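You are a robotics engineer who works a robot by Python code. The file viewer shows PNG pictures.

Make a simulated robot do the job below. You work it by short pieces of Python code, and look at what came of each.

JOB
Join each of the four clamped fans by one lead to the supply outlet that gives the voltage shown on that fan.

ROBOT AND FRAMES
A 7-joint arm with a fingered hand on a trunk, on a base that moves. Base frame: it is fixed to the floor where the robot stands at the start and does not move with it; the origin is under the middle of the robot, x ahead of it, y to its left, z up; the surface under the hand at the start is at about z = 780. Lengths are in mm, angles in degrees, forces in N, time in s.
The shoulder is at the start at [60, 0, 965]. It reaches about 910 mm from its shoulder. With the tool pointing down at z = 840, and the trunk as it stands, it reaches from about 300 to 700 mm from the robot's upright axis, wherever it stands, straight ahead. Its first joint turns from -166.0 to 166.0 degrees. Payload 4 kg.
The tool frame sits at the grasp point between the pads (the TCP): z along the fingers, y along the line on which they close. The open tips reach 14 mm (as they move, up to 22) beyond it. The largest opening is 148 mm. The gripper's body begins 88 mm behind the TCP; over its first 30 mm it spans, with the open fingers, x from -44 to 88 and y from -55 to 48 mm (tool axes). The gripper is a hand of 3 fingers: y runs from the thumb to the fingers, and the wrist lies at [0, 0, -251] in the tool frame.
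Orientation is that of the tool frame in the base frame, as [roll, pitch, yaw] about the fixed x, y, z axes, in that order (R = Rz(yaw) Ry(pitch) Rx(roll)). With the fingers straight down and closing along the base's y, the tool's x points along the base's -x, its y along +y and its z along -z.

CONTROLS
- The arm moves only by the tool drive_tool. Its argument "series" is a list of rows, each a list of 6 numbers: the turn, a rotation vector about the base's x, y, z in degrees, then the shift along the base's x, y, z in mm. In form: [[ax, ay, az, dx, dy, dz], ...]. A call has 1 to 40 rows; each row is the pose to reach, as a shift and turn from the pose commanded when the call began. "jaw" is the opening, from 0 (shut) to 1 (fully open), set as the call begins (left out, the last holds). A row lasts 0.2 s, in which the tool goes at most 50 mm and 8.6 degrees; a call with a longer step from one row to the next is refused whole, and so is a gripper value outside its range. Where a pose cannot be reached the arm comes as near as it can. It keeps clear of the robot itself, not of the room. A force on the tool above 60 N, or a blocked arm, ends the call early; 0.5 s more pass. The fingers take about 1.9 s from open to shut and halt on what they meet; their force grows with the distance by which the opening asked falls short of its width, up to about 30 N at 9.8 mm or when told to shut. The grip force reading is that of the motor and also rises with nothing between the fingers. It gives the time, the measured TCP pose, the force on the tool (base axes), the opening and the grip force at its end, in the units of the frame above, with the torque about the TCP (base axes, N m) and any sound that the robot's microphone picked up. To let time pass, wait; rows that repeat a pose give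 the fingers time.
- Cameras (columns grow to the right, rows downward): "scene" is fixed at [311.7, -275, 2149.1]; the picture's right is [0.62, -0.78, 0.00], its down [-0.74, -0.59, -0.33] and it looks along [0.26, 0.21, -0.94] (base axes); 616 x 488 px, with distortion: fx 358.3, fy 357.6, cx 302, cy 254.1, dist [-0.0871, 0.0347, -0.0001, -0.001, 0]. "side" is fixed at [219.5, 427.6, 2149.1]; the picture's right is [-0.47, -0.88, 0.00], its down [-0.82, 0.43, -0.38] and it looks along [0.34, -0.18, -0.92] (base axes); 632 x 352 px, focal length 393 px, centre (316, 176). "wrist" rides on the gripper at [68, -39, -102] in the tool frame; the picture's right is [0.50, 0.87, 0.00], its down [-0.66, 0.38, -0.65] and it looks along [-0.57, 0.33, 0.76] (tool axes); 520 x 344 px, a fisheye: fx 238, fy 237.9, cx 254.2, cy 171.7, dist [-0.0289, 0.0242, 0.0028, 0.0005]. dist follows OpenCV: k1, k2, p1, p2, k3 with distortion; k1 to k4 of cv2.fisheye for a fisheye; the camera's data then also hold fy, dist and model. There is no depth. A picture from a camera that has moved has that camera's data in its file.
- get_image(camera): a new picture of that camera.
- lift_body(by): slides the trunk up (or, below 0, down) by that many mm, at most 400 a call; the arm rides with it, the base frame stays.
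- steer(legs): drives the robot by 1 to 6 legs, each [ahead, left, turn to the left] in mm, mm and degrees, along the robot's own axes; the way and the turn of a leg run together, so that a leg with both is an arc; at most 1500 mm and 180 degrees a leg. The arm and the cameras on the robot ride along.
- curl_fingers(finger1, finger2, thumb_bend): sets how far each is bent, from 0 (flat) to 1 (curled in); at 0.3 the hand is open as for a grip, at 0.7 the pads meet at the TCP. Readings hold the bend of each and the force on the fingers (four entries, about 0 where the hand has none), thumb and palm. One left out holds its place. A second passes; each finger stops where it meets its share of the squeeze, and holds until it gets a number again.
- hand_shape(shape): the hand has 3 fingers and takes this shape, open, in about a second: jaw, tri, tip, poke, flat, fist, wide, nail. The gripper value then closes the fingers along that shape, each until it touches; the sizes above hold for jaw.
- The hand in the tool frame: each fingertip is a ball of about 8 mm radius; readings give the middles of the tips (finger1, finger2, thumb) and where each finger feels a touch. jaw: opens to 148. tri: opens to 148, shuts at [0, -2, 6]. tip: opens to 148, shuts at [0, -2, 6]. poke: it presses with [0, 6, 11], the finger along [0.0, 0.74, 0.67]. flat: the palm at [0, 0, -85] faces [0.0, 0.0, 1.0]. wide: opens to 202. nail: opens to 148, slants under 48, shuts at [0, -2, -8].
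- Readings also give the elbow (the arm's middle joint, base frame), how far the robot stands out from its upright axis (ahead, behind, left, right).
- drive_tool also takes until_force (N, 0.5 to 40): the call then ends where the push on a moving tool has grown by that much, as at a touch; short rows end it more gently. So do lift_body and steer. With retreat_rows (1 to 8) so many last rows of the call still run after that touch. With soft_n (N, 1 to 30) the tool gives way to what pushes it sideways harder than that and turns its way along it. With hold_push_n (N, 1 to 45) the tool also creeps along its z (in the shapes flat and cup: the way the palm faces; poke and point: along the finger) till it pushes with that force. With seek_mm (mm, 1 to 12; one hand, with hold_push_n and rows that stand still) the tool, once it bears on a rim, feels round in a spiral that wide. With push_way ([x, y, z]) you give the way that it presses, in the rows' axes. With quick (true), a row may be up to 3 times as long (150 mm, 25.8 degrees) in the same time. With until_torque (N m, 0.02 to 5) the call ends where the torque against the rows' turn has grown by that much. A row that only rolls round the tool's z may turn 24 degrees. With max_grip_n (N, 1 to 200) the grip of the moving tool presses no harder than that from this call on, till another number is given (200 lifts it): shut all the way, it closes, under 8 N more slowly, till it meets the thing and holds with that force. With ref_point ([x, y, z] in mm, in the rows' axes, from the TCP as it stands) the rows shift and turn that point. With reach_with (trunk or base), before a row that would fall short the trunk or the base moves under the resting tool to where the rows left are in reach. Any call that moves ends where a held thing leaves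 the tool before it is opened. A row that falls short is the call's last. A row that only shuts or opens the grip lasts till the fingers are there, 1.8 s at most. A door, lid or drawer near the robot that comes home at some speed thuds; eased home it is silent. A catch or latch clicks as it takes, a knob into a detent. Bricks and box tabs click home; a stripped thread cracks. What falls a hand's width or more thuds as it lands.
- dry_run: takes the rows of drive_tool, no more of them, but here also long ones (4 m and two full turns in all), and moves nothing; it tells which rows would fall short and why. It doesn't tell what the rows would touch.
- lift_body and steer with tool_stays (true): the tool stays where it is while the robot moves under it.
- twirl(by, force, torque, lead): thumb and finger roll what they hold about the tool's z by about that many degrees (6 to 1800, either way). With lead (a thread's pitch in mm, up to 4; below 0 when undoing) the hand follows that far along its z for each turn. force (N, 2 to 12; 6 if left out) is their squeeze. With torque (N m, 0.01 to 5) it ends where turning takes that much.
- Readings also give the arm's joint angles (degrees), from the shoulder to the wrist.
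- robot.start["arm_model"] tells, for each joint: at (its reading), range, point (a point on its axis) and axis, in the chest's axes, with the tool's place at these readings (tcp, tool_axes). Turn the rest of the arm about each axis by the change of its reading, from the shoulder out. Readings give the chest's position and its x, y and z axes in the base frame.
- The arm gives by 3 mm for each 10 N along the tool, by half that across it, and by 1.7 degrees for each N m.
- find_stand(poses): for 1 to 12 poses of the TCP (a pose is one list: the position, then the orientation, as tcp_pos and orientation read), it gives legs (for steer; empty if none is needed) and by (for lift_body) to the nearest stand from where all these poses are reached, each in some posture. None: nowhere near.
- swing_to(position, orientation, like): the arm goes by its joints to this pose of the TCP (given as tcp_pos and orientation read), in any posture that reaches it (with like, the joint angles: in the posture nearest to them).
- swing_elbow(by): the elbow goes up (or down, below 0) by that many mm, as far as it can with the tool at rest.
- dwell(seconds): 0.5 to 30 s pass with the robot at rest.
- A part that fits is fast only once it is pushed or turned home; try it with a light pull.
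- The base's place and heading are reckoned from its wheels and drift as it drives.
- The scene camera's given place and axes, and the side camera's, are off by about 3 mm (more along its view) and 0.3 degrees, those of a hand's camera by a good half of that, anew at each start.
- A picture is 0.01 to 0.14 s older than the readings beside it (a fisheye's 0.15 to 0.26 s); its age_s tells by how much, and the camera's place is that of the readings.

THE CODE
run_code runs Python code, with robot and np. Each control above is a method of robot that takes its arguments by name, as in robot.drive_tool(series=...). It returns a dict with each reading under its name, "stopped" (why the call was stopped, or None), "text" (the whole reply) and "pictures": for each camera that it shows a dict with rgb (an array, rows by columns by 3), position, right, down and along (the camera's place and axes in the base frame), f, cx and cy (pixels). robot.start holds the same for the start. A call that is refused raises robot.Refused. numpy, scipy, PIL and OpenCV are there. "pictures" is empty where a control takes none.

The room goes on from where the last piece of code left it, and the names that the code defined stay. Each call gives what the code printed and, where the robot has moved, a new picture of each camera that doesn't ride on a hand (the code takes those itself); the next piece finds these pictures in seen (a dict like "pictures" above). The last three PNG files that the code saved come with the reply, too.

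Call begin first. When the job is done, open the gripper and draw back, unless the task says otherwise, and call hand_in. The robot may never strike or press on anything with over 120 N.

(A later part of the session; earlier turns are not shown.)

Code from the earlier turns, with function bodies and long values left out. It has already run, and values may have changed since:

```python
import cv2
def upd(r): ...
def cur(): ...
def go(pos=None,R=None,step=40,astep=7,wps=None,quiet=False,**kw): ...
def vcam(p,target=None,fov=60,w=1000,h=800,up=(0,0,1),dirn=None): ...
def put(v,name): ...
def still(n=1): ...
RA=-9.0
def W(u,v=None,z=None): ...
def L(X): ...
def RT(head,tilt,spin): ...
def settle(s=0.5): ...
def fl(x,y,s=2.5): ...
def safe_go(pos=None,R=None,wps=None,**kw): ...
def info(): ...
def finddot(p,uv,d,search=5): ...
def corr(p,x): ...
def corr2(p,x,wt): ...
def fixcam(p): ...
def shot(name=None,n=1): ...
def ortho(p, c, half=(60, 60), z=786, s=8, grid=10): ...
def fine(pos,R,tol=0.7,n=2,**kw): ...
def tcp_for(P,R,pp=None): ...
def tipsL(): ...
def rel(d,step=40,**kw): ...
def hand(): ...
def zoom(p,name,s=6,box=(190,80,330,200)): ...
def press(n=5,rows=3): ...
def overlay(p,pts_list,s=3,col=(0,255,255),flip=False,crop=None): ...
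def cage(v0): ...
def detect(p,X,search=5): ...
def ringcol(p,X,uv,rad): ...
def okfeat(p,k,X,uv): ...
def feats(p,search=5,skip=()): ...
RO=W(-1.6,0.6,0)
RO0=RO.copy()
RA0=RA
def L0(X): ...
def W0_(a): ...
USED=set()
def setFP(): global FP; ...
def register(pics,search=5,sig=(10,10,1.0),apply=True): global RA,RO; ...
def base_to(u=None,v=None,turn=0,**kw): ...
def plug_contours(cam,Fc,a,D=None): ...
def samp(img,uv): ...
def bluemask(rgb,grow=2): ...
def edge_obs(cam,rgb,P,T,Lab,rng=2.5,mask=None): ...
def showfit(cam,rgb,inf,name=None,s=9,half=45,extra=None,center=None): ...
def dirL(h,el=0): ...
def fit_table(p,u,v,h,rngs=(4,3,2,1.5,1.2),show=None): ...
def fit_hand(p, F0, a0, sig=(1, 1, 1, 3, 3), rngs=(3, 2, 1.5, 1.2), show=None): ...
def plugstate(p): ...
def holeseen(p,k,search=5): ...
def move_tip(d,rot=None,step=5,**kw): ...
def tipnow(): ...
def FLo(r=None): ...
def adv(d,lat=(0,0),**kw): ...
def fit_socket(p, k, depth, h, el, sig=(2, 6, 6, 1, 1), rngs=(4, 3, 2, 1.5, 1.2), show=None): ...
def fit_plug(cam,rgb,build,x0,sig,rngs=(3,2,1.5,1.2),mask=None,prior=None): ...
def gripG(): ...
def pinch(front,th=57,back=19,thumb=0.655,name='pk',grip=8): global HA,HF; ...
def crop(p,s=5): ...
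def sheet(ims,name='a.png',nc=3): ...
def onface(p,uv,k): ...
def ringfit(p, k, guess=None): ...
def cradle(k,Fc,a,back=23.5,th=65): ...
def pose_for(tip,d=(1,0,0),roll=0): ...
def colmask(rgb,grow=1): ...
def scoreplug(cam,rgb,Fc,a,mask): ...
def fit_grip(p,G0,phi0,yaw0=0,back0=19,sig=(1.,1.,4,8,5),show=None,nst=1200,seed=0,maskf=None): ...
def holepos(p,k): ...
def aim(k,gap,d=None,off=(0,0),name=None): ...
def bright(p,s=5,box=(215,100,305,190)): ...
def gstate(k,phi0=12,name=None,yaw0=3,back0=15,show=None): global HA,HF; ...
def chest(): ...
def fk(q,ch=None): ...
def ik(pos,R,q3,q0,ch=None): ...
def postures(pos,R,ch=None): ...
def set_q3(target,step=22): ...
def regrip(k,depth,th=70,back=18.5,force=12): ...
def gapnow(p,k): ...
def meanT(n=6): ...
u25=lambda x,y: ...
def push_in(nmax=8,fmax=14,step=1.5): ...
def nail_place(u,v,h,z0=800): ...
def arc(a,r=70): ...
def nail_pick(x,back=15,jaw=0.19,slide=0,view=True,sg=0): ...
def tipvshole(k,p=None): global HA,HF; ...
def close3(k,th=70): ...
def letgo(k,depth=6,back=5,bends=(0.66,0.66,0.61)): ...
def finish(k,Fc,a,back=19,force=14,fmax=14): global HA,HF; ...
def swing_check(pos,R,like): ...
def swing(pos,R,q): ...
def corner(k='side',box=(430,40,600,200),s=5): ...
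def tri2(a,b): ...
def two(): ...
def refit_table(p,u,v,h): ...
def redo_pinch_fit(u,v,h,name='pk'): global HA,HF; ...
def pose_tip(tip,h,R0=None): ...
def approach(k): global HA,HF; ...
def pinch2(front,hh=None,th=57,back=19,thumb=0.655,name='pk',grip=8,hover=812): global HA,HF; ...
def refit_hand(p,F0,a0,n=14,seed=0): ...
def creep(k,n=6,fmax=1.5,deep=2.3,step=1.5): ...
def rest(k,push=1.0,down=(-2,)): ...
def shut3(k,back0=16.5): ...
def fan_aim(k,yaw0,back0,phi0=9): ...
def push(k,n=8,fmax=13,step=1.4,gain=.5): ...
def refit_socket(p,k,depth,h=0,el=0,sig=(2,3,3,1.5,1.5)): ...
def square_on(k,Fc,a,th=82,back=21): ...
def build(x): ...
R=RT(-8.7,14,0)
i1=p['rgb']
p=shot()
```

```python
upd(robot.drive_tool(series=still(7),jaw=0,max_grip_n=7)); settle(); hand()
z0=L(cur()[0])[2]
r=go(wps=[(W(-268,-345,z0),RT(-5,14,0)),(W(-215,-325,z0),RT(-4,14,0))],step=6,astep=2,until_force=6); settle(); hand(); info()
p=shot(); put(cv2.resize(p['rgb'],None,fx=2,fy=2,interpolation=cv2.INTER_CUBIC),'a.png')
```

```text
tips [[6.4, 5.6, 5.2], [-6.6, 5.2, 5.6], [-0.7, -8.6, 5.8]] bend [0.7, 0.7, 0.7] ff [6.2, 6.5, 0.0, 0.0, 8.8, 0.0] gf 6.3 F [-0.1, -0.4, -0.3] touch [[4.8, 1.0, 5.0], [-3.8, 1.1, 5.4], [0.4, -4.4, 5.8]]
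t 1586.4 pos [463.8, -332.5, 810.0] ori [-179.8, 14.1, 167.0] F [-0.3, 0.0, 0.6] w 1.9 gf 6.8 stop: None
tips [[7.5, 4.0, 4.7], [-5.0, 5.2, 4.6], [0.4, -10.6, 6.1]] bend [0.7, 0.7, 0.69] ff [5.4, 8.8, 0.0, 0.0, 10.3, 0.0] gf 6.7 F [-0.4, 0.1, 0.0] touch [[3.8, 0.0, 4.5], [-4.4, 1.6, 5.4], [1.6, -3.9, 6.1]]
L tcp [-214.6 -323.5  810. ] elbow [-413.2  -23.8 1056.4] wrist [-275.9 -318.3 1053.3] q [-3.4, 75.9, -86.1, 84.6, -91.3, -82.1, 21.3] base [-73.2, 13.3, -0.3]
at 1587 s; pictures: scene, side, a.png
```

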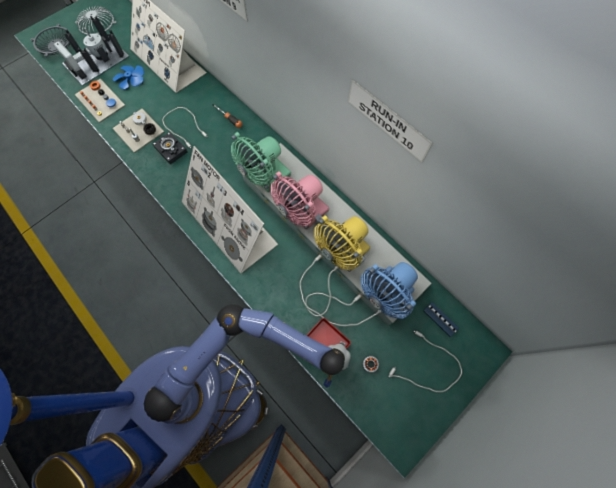

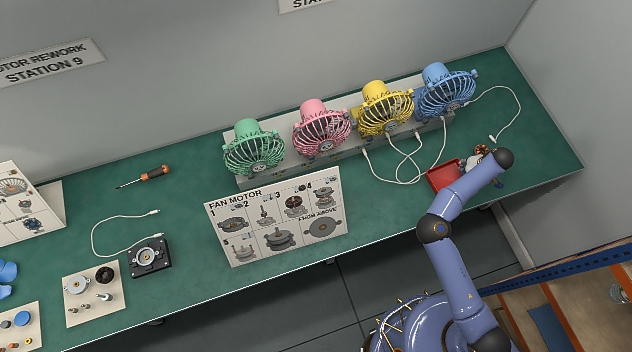

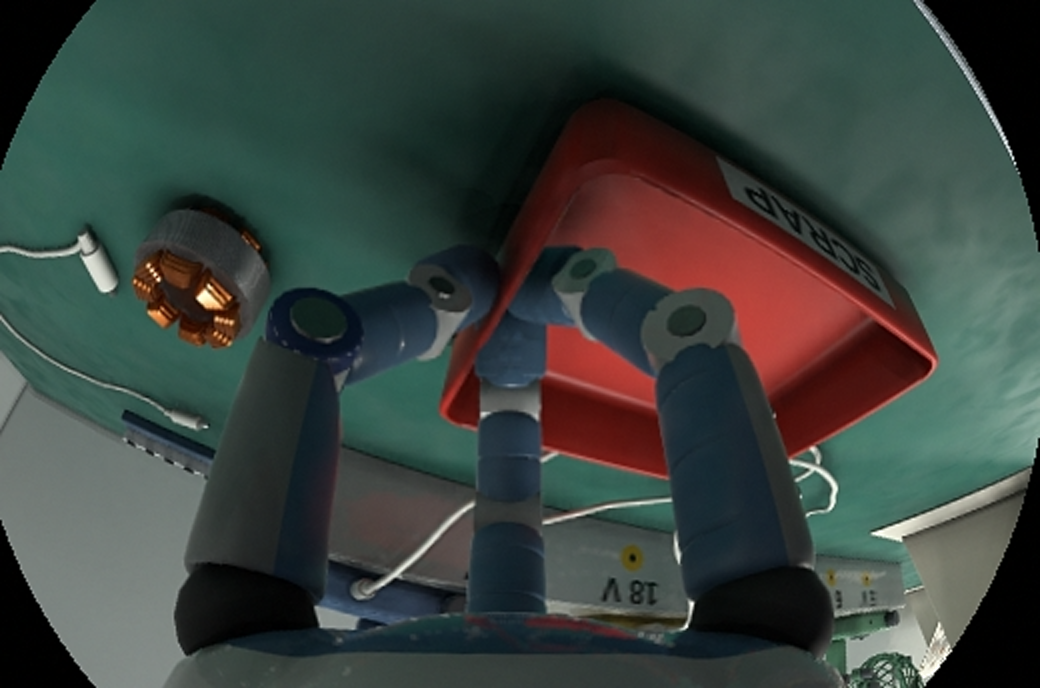

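```python
put(np.hstack([ortho(p,(-170,-250),(130,130),z=813,s=3,grid=20),ortho(seen['side'],(-170,-250),(130,130),z=813,s=3,grid=20)]),'a.png')
put(np.hstack([ortho(seen['scene'],(-170,-250),(130,130),z=813,s=3,grid=20),ortho(robot.start['pictures']['side'],(-170,-250),(130,130),z=813,s=3,grid=20)]),'b.png')
print(RO,RA,RO0,RA0)
```

```text
[726.  -46.3   0. ] -8.953473254099855 [725.1 -45.3   0. ] -9.0
at 1587 s; pictures: a.png, b.png
```

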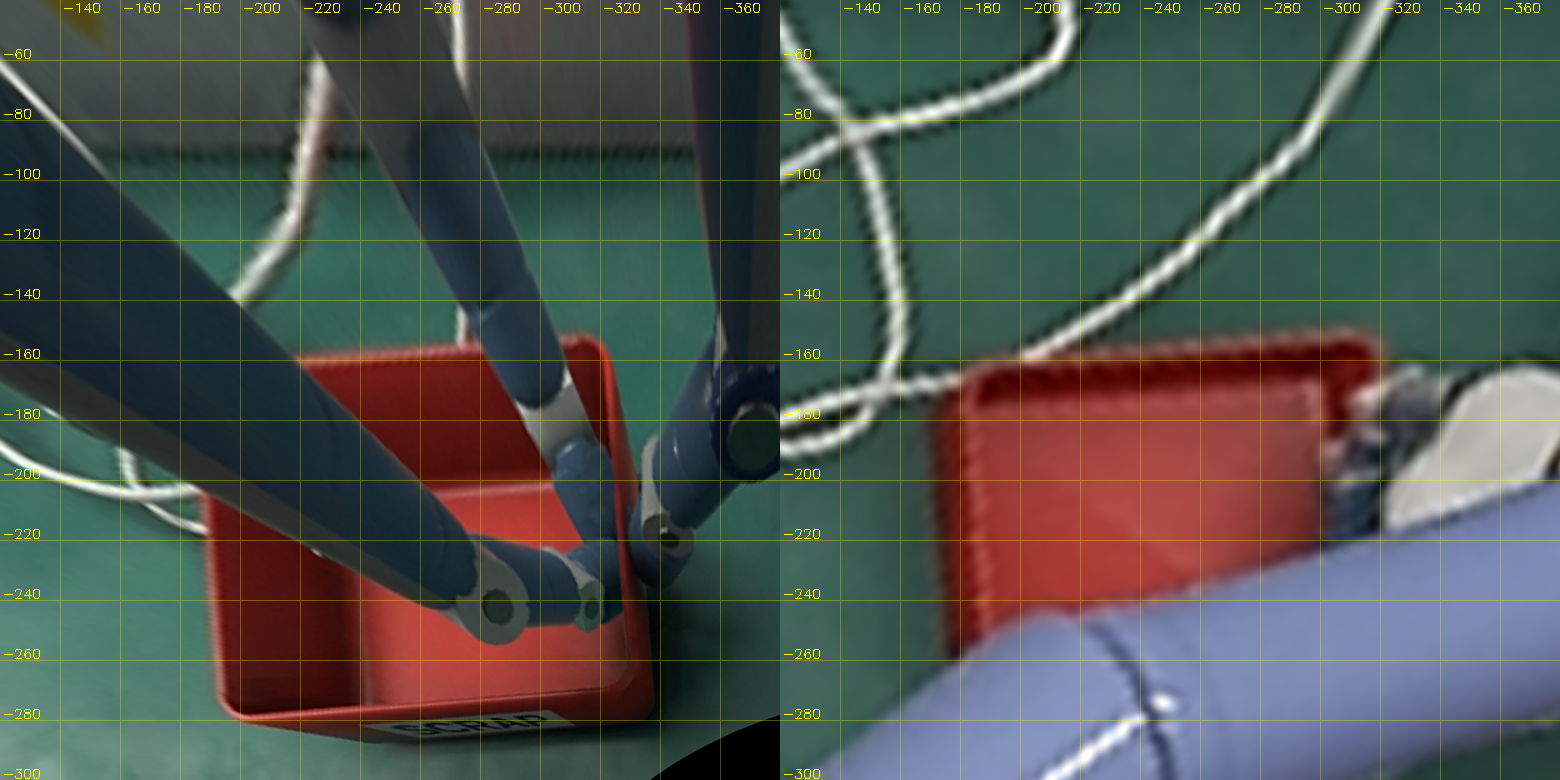

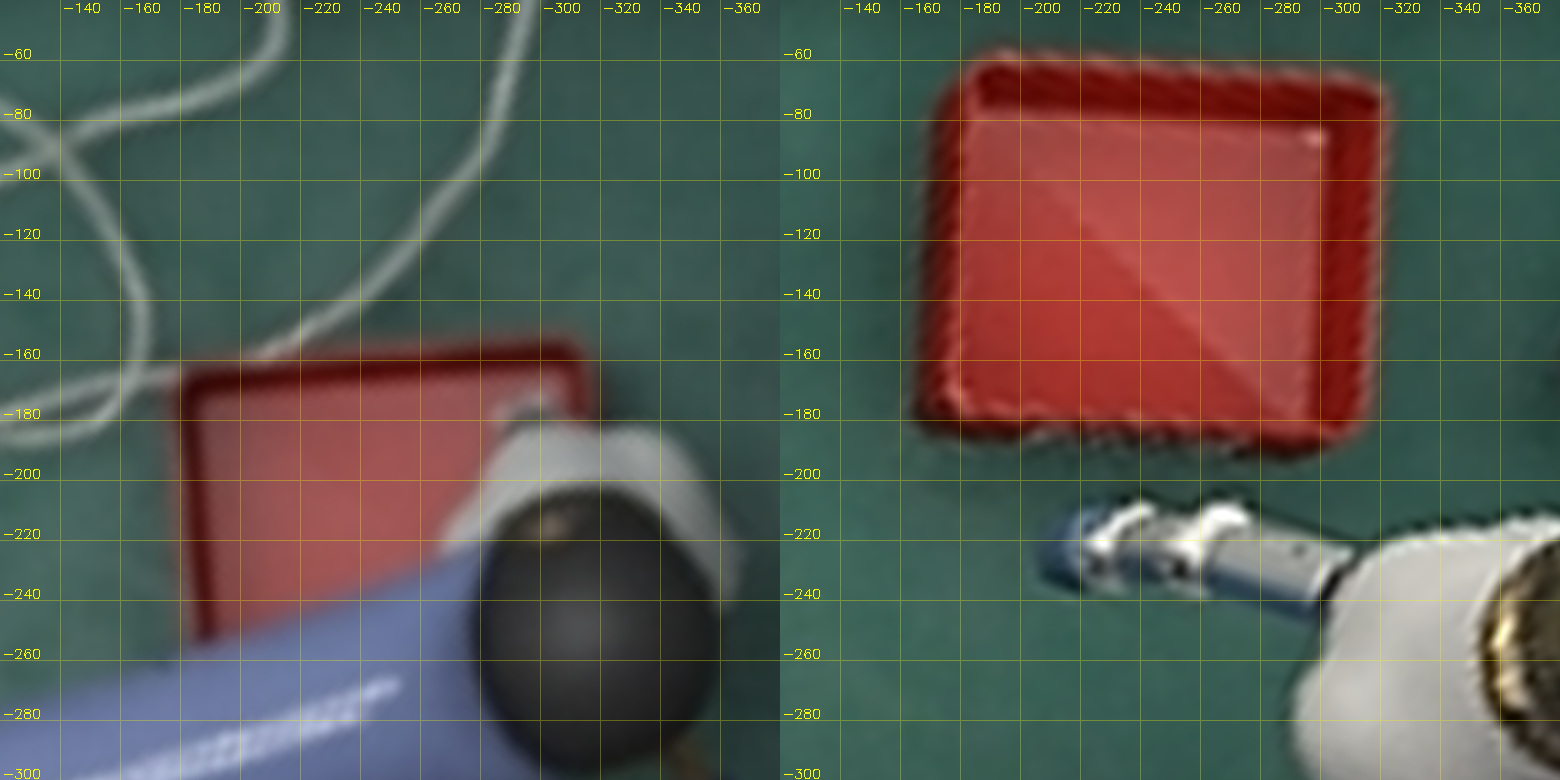

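```python
r=go(W(-146,-319,z0),RT(-13,14,0),step=5,astep=2,until_force=4); settle(); hand(); info()
p=shot(); put(ortho(p,(-130,-250),(130,130),z=813,s=3,grid=20),'a.png')
```

```text
t 1590.1 pos [532.1, -339.1, 811.1] ori [179.6, 14.0, 158.3] F [0.4, 0.5, -0.2] w 2.8 gf 6.8 stop: None
tips [[7.5, 4.0, 4.7], [-4.9, 6.5, 5.1], [0.4, -10.6, 6.1]] bend [0.7, 0.7, 0.69] ff [0.0, 10.9, 0.0, 0.0, 9.7, 0.0] gf 7.3 F [-1.3, 0.2, -0.8] touch [None, [-3.8, 1.9, 4.4], [2.3, -5.3, 5.8]]
L tcp [-146.  -319.3  811.2] elbow [-406.4  -55.  1041.9] wrist [-206.  -307.5 1054.6] q [1.8, 79.1, -86.1, 65.6, -91.1, -81.4, 43.8] base [-73.2, 13.3, -0.3]
at 1591 s; pictures: scene, side, a.png
```

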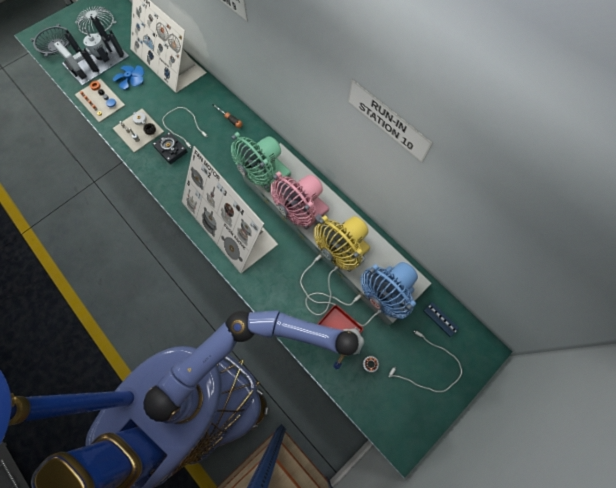

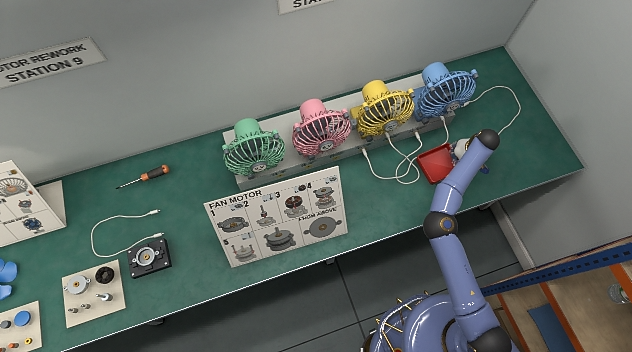

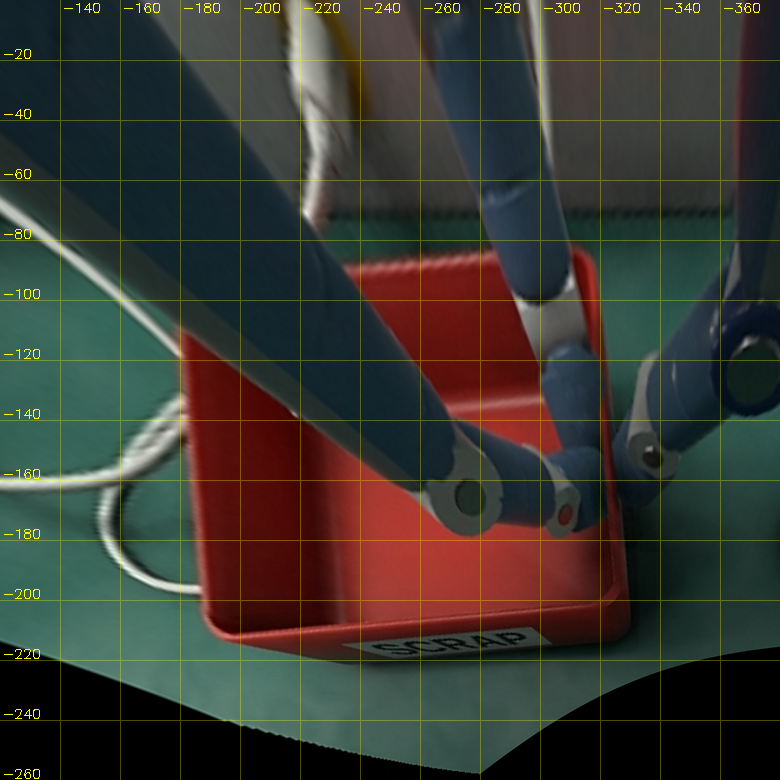

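```python
r=go(W(-134,-319,z0),RT(-8,14,0),step=4,astep=2,until_force=3); settle()
upd(robot.drive_tool(series=still(5),jaw=0.18)); hand()
rel([-12,0,60],step=8,quiet=True); safe_go(W(-250,-330,960),RT(-3,14,0),step=25); settle(1); info()
p=shot('tray2',n=2); put(ortho(p,(-130,-250),(130,170),z=813,s=3,grid=20),'a.png'); put(cv2.resize(p['rgb'],None,fx=2,fy=2,interpolation=cv2.INTER_CUBIC),'b.png')
```

```text
t 1592.0 pos [542.7, -339.9, 812.4] ori [-179.8, 13.7, 163.0] F [-0.4, -1.1, -0.8] w 2.8 gf 6.9 stop: None
tips [[17.6, 11.0, 5.4], [-17.7, 10.9, 5.9], [0.4, -20.4, 6.4]] bend [0.63, 0.63, 0.63] ff [0.0, 0.5, 0.1, 0.1, 0.1, 0.0] gf 0.1 F [0.2, 1.0, 0.3] touch [None, [-20.3, 3.9, 6.8], None]
t 1598.7 pos [427.6, -332.6, 959.3] ori [179.8, 14.1, 168.2] F [0.3, -0.8, -1.0] w 26.6 gf 0.0 stop: None
L tcp [-249.9 -328.7  959.3] elbow [-434.9  -35.3 1131.4] wrist [-310.6 -326.5 1202.8] q [-1.9, 64.0, -96.2, 79.8, -101.6, -95.1, 22.0] base [-73.2, 13.3, -0.3]
at 1600 s; pictures: scene, side, a.png, b.png
```

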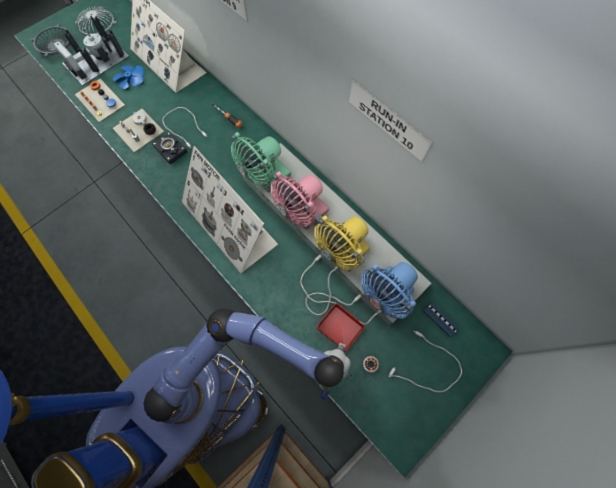

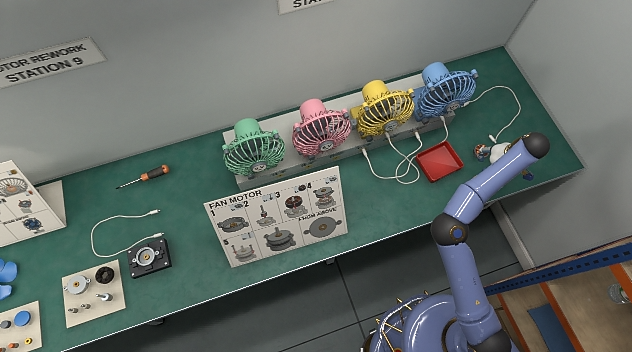

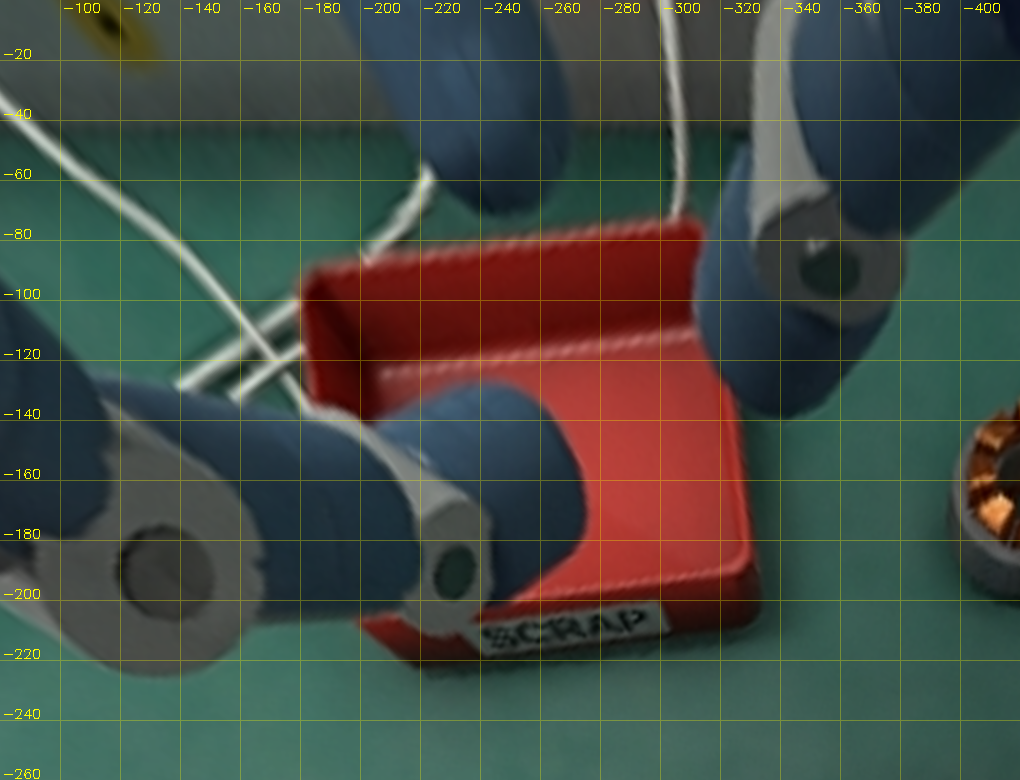

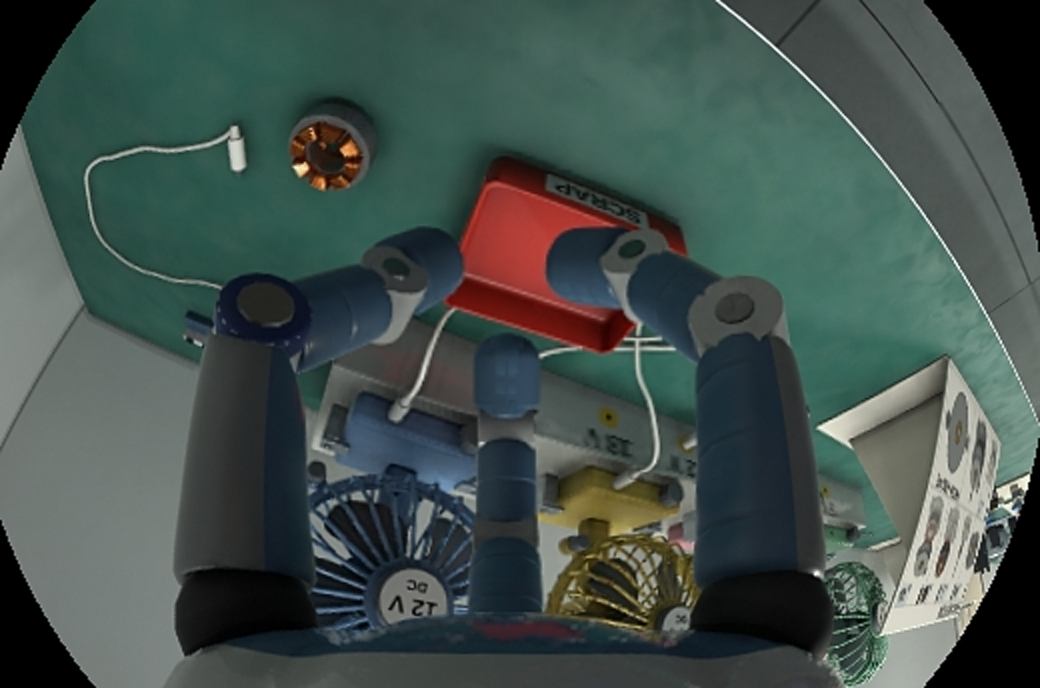

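```python
def avgpic(k,n=4):
    ps=[robot.get_image(camera=k)['pictures'][k] for i in range(n)]; q=dict(ps[0]); q['rgb']=np.round(np.mean([x['rgb'] for x in ps],0)).astype(np.uint8); return q
qs=avgpic('side'); qc=avgpic('scene')
put(ortho(qs,(-40,620),(340,620),z=780,s=1.5,grid=50),'a.png'); put(ortho(qc,(-40,620),(340,620),z=780,s=1.5,grid=50),'b.png')
print({k:v for k,v in qs.items() if k!='rgb'})
```

```text
{'position': array([ 219.5,  427.6, 2149.1]), 'right': array([-0.5, -0.9,  0. ]), 'down': array([-0.8,  0.4, -0.4]), 'along': array([ 0.3, -0.2, -0.9]), 'f': 392.8, 'cx': 316.0, 'cy': 176.0, 'age_s': 0.034}
at 1600 s; pictures: a.png, b.png
```

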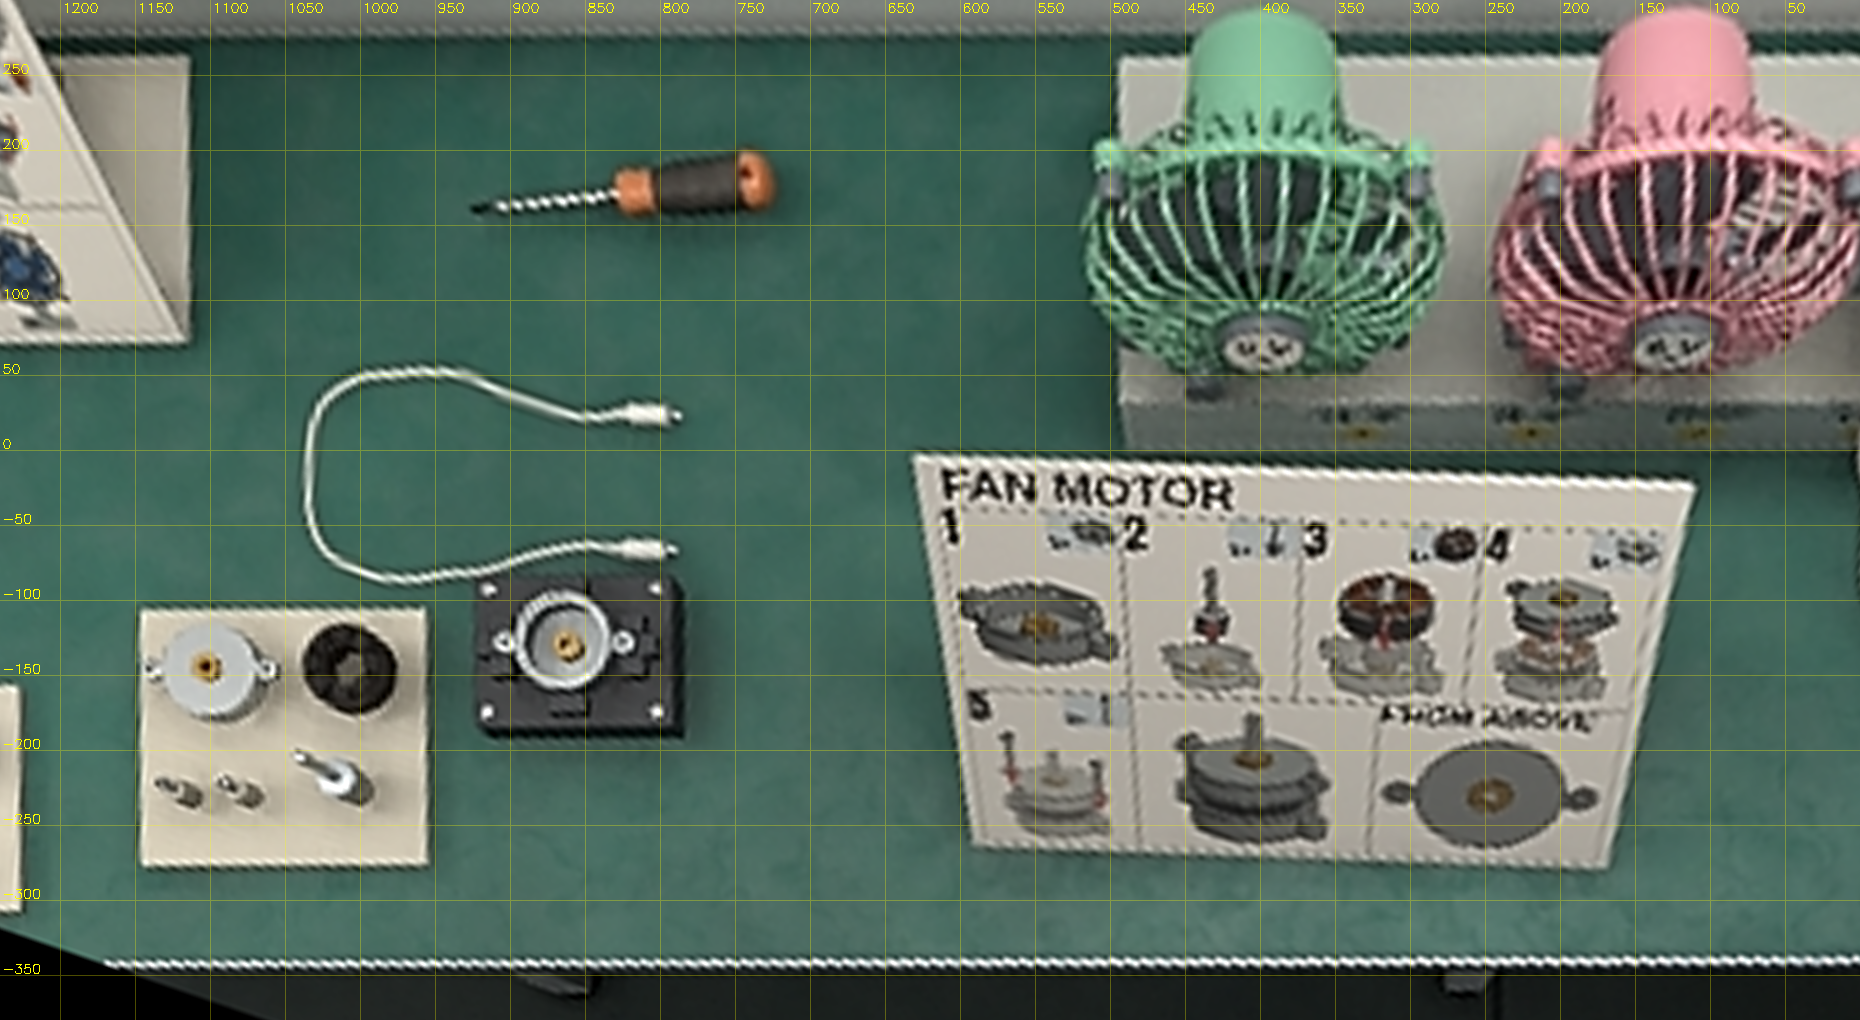

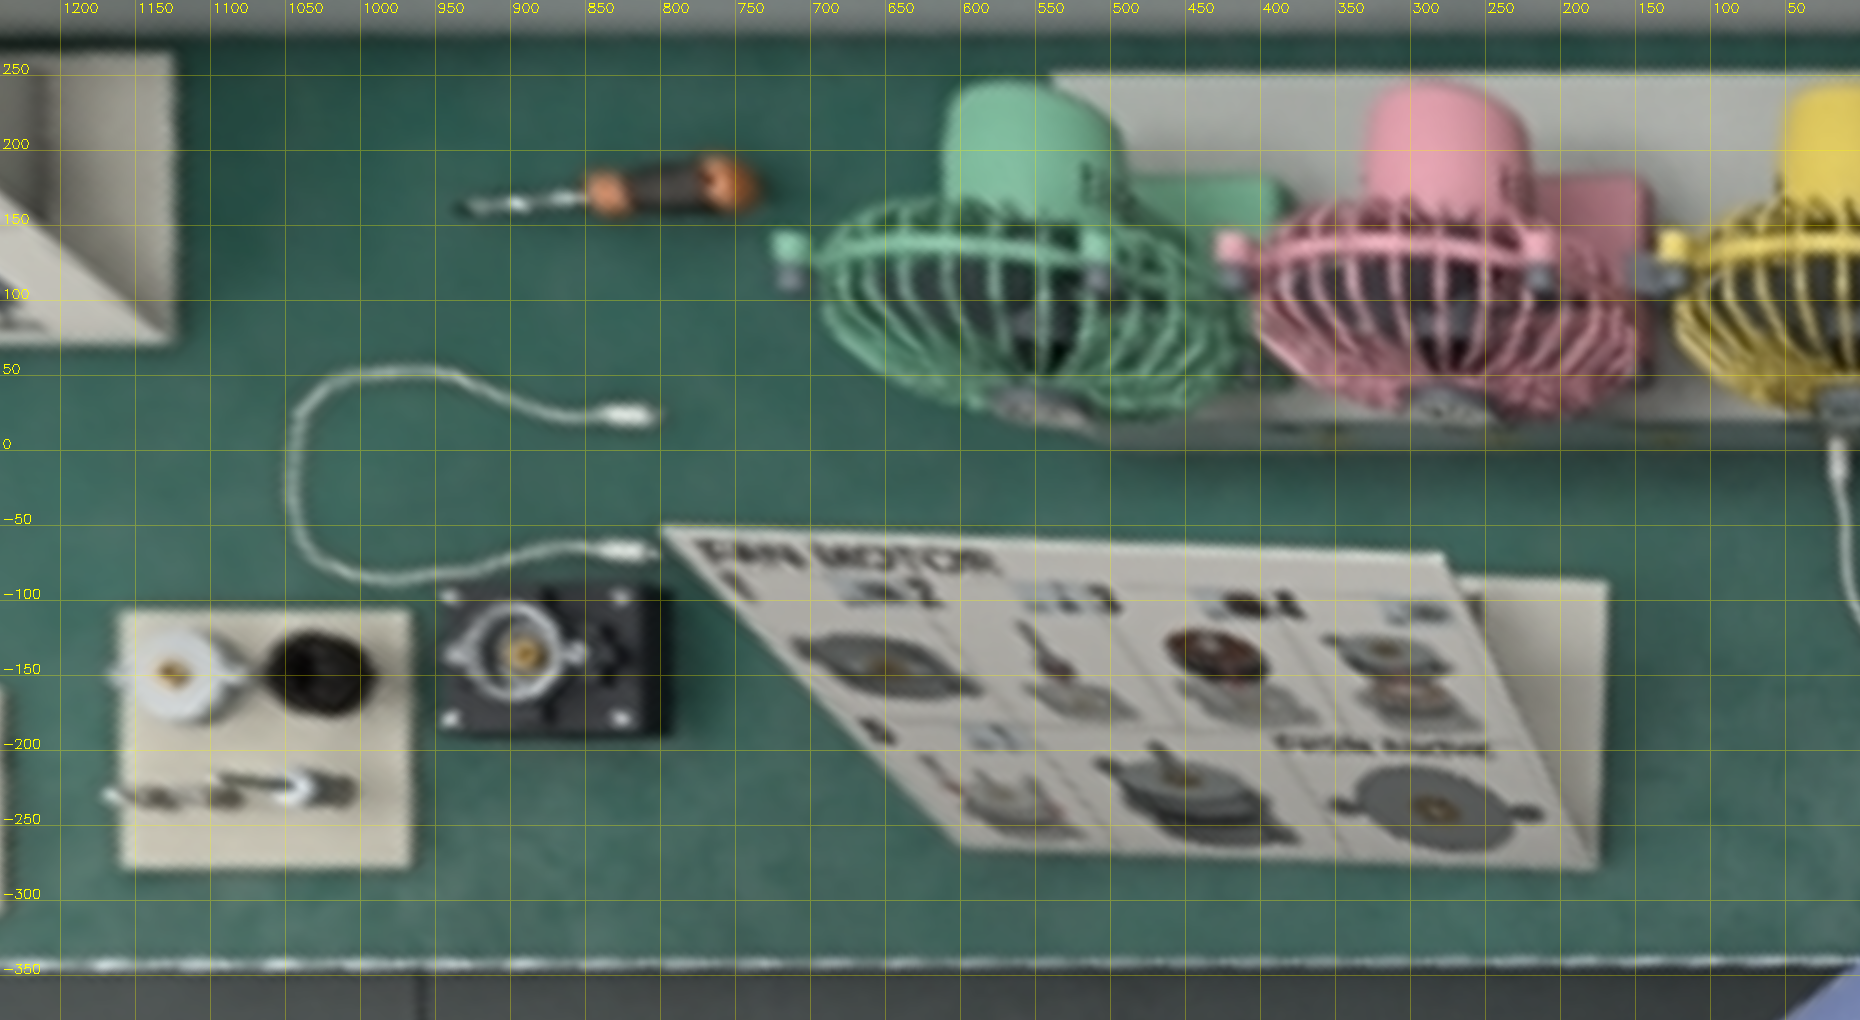

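```python
safe_go(wps=[(W(-300,-250,1050),RT(0,35,-40)),(W(-330,-130,1160),RT(0,60,-90))],step=30,astep=7); info()
r=base_to(u=-800,v=430); info()
```

```text
t 1603.2 pos [381.4, -126.3, 1161.5] ori [-120.1, 0.2, -99.1] F [0.3, 0.3, 0.8] w 26.4 gf 0.0 stop: None
L tcp [-328.  -132.6 1161.5] elbow [-605.4  173.2 1190.4] wrist [-545.1 -132.5 1287.4] q [-55.8, 56.6, -139.8, 124.9, -87.5, -89.7, -75.6] base [-73.1, 13.3, -0.3]
t 1606.6 pos [454.8, 348.1, 1159.8] ori [-120.1, 0.2, -98.7] F [0.2, 0.2, 0.1] w 26.4 gf 0.1 stop: None
base L [-799.1  409.     0. ] 0.3
L tcp [-329.3  347.4 1159.8] elbow [-606.7  651.6 1191.1] wrist [-546.4  346.  1285.7] q [-55.7, 56.5, -139.8, 124.9, -87.5, -89.7, -75.6] base [0.3, 482.1, 0.3]
at 1607 s; pictures: scene, side
```

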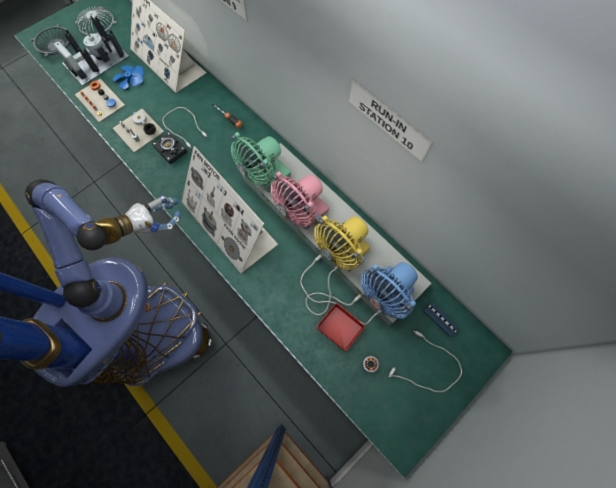

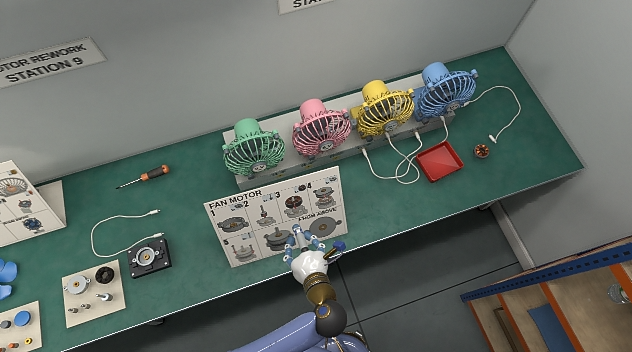

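```python
upd(robot.drive_tool(series=still(4),jaw=0.5))
p=shot('L1',n=2); i1=p['rgb']
safe_go(W(-190,430,1110),RT(0,65,-90),step=20,astep=5); settle(); info()
p=shot('L2',n=4); put(cv2.resize(np.hstack([i1,p['rgb']]),None,fx=1.8,fy=1.8,interpolation=cv2.INTER_CUBIC),'a.png')
put(vcam(p,W(-44,393.5,1021),fov=25,w=700,h=600),'b.png'); print(L(p['position']))
```

```text
t 1610.5 pos [606.1, 408.4, 1112.8] ori [-114.9, 0.1, -99.0] F [0.8, 0.5, -0.3] w 73.2 gf 0.1 stop: None
L tcp [-189.3  430.4 1113. ] elbow [-588.9  688.7 1118.1] wrist [-417.   430.4 1218.7] q [-57.0, 68.7, -120.6, 118.1, -66.7, -72.2, -64.0] base [0.2, 481.7, 0.3]
[-264.1  362.4 1188.7]
at 1611 s; pictures: scene, side, a.png, b.png
```

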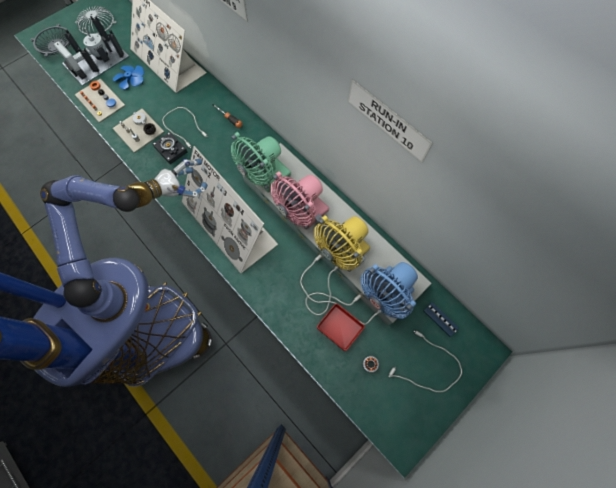

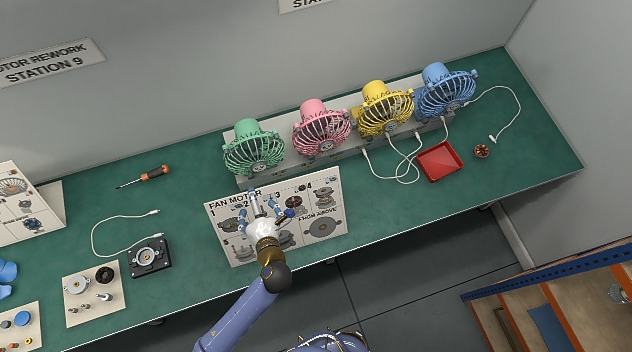

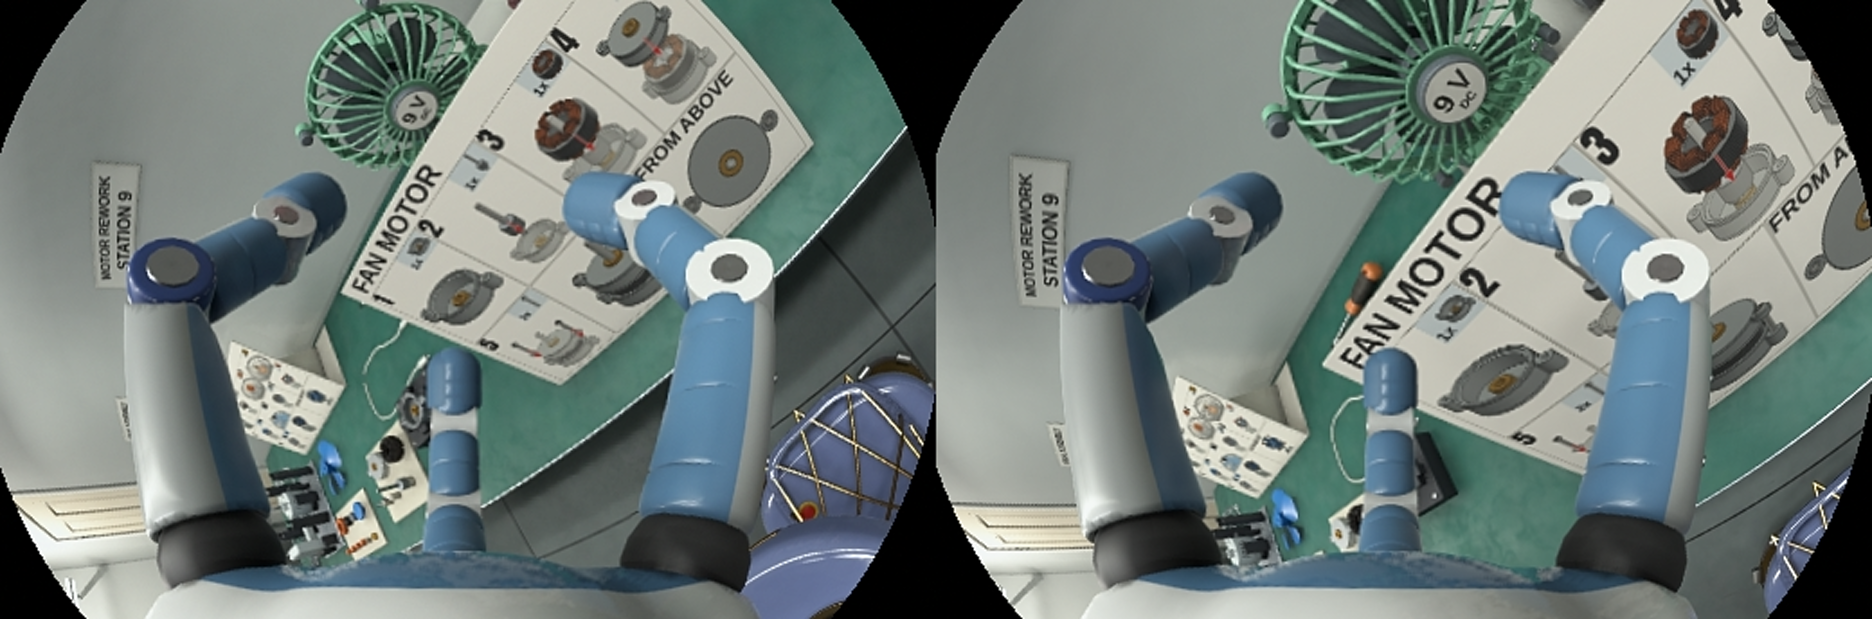

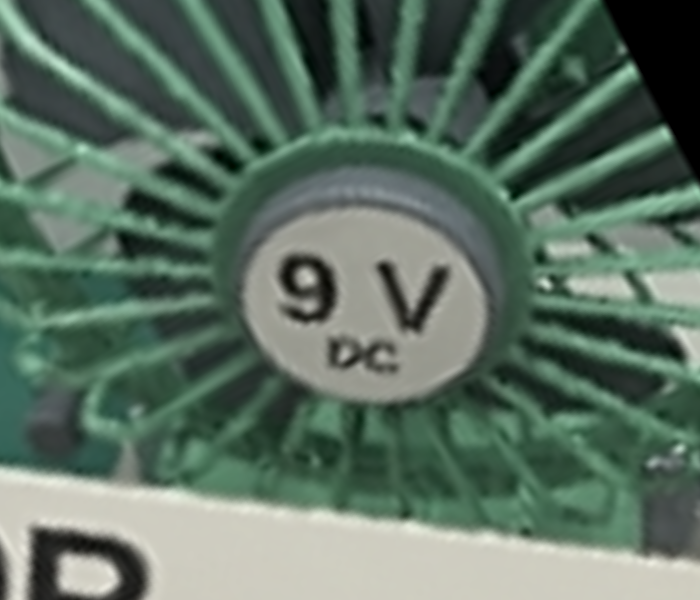

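```python
safe_go(W(-190,215,1105),RT(0,65,-90),step=25,astep=5); settle()
p=shot('L3',n=4); i1=p['rgb']; put(vcam(p,W(-44,167.8,1021),fov=25,w=700,h=600),'b.png')
safe_go(wps=[(W(-250,90,1050),RT(10,65,-90)),(W(-190,60,930),RT(15,65,-90))],step=25,astep=5); settle(); info()
p=shot('L4',n=4); put(cv2.resize(np.hstack([i1,p['rgb']]),None,fx=1.8,fy=1.8,interpolation=cv2.INTER_CUBIC),'a.png')
put(vcam(p,W(-150,200,880),fov=80,w=1000,h=900),'c.png'); register([p],search=10)
```

```text
t 1613.8 pos [571.7, 195.5, 1101.2] ori [-114.9, 0.1, -99.0] F [0.5, 0.1, -0.5] w 73.2 gf 0.0 stop: None
t 1617.3 pos [548.6, 41.8, 930.4] ori [-115.0, -0.2, -83.9] F [0.3, 0.6, -0.1] w 73.2 gf 0.1 stop: None
L tcp [-189.    59.4  930.4] elbow [-450.7  312.4 1116.4] wrist [-408.8    0.9 1036.5] q [23.0, 63.9, -67.7, 84.4, -57.4, -94.3, -111.6] base [0.2, 481.7, 0.3]
reg ['o5', 'o9', 'jP'] [0.78, -0.83, 0.04] res med/max 0.14 0.31
at 1618 s; pictures: scene, side, b.png, a.png, c.png
```

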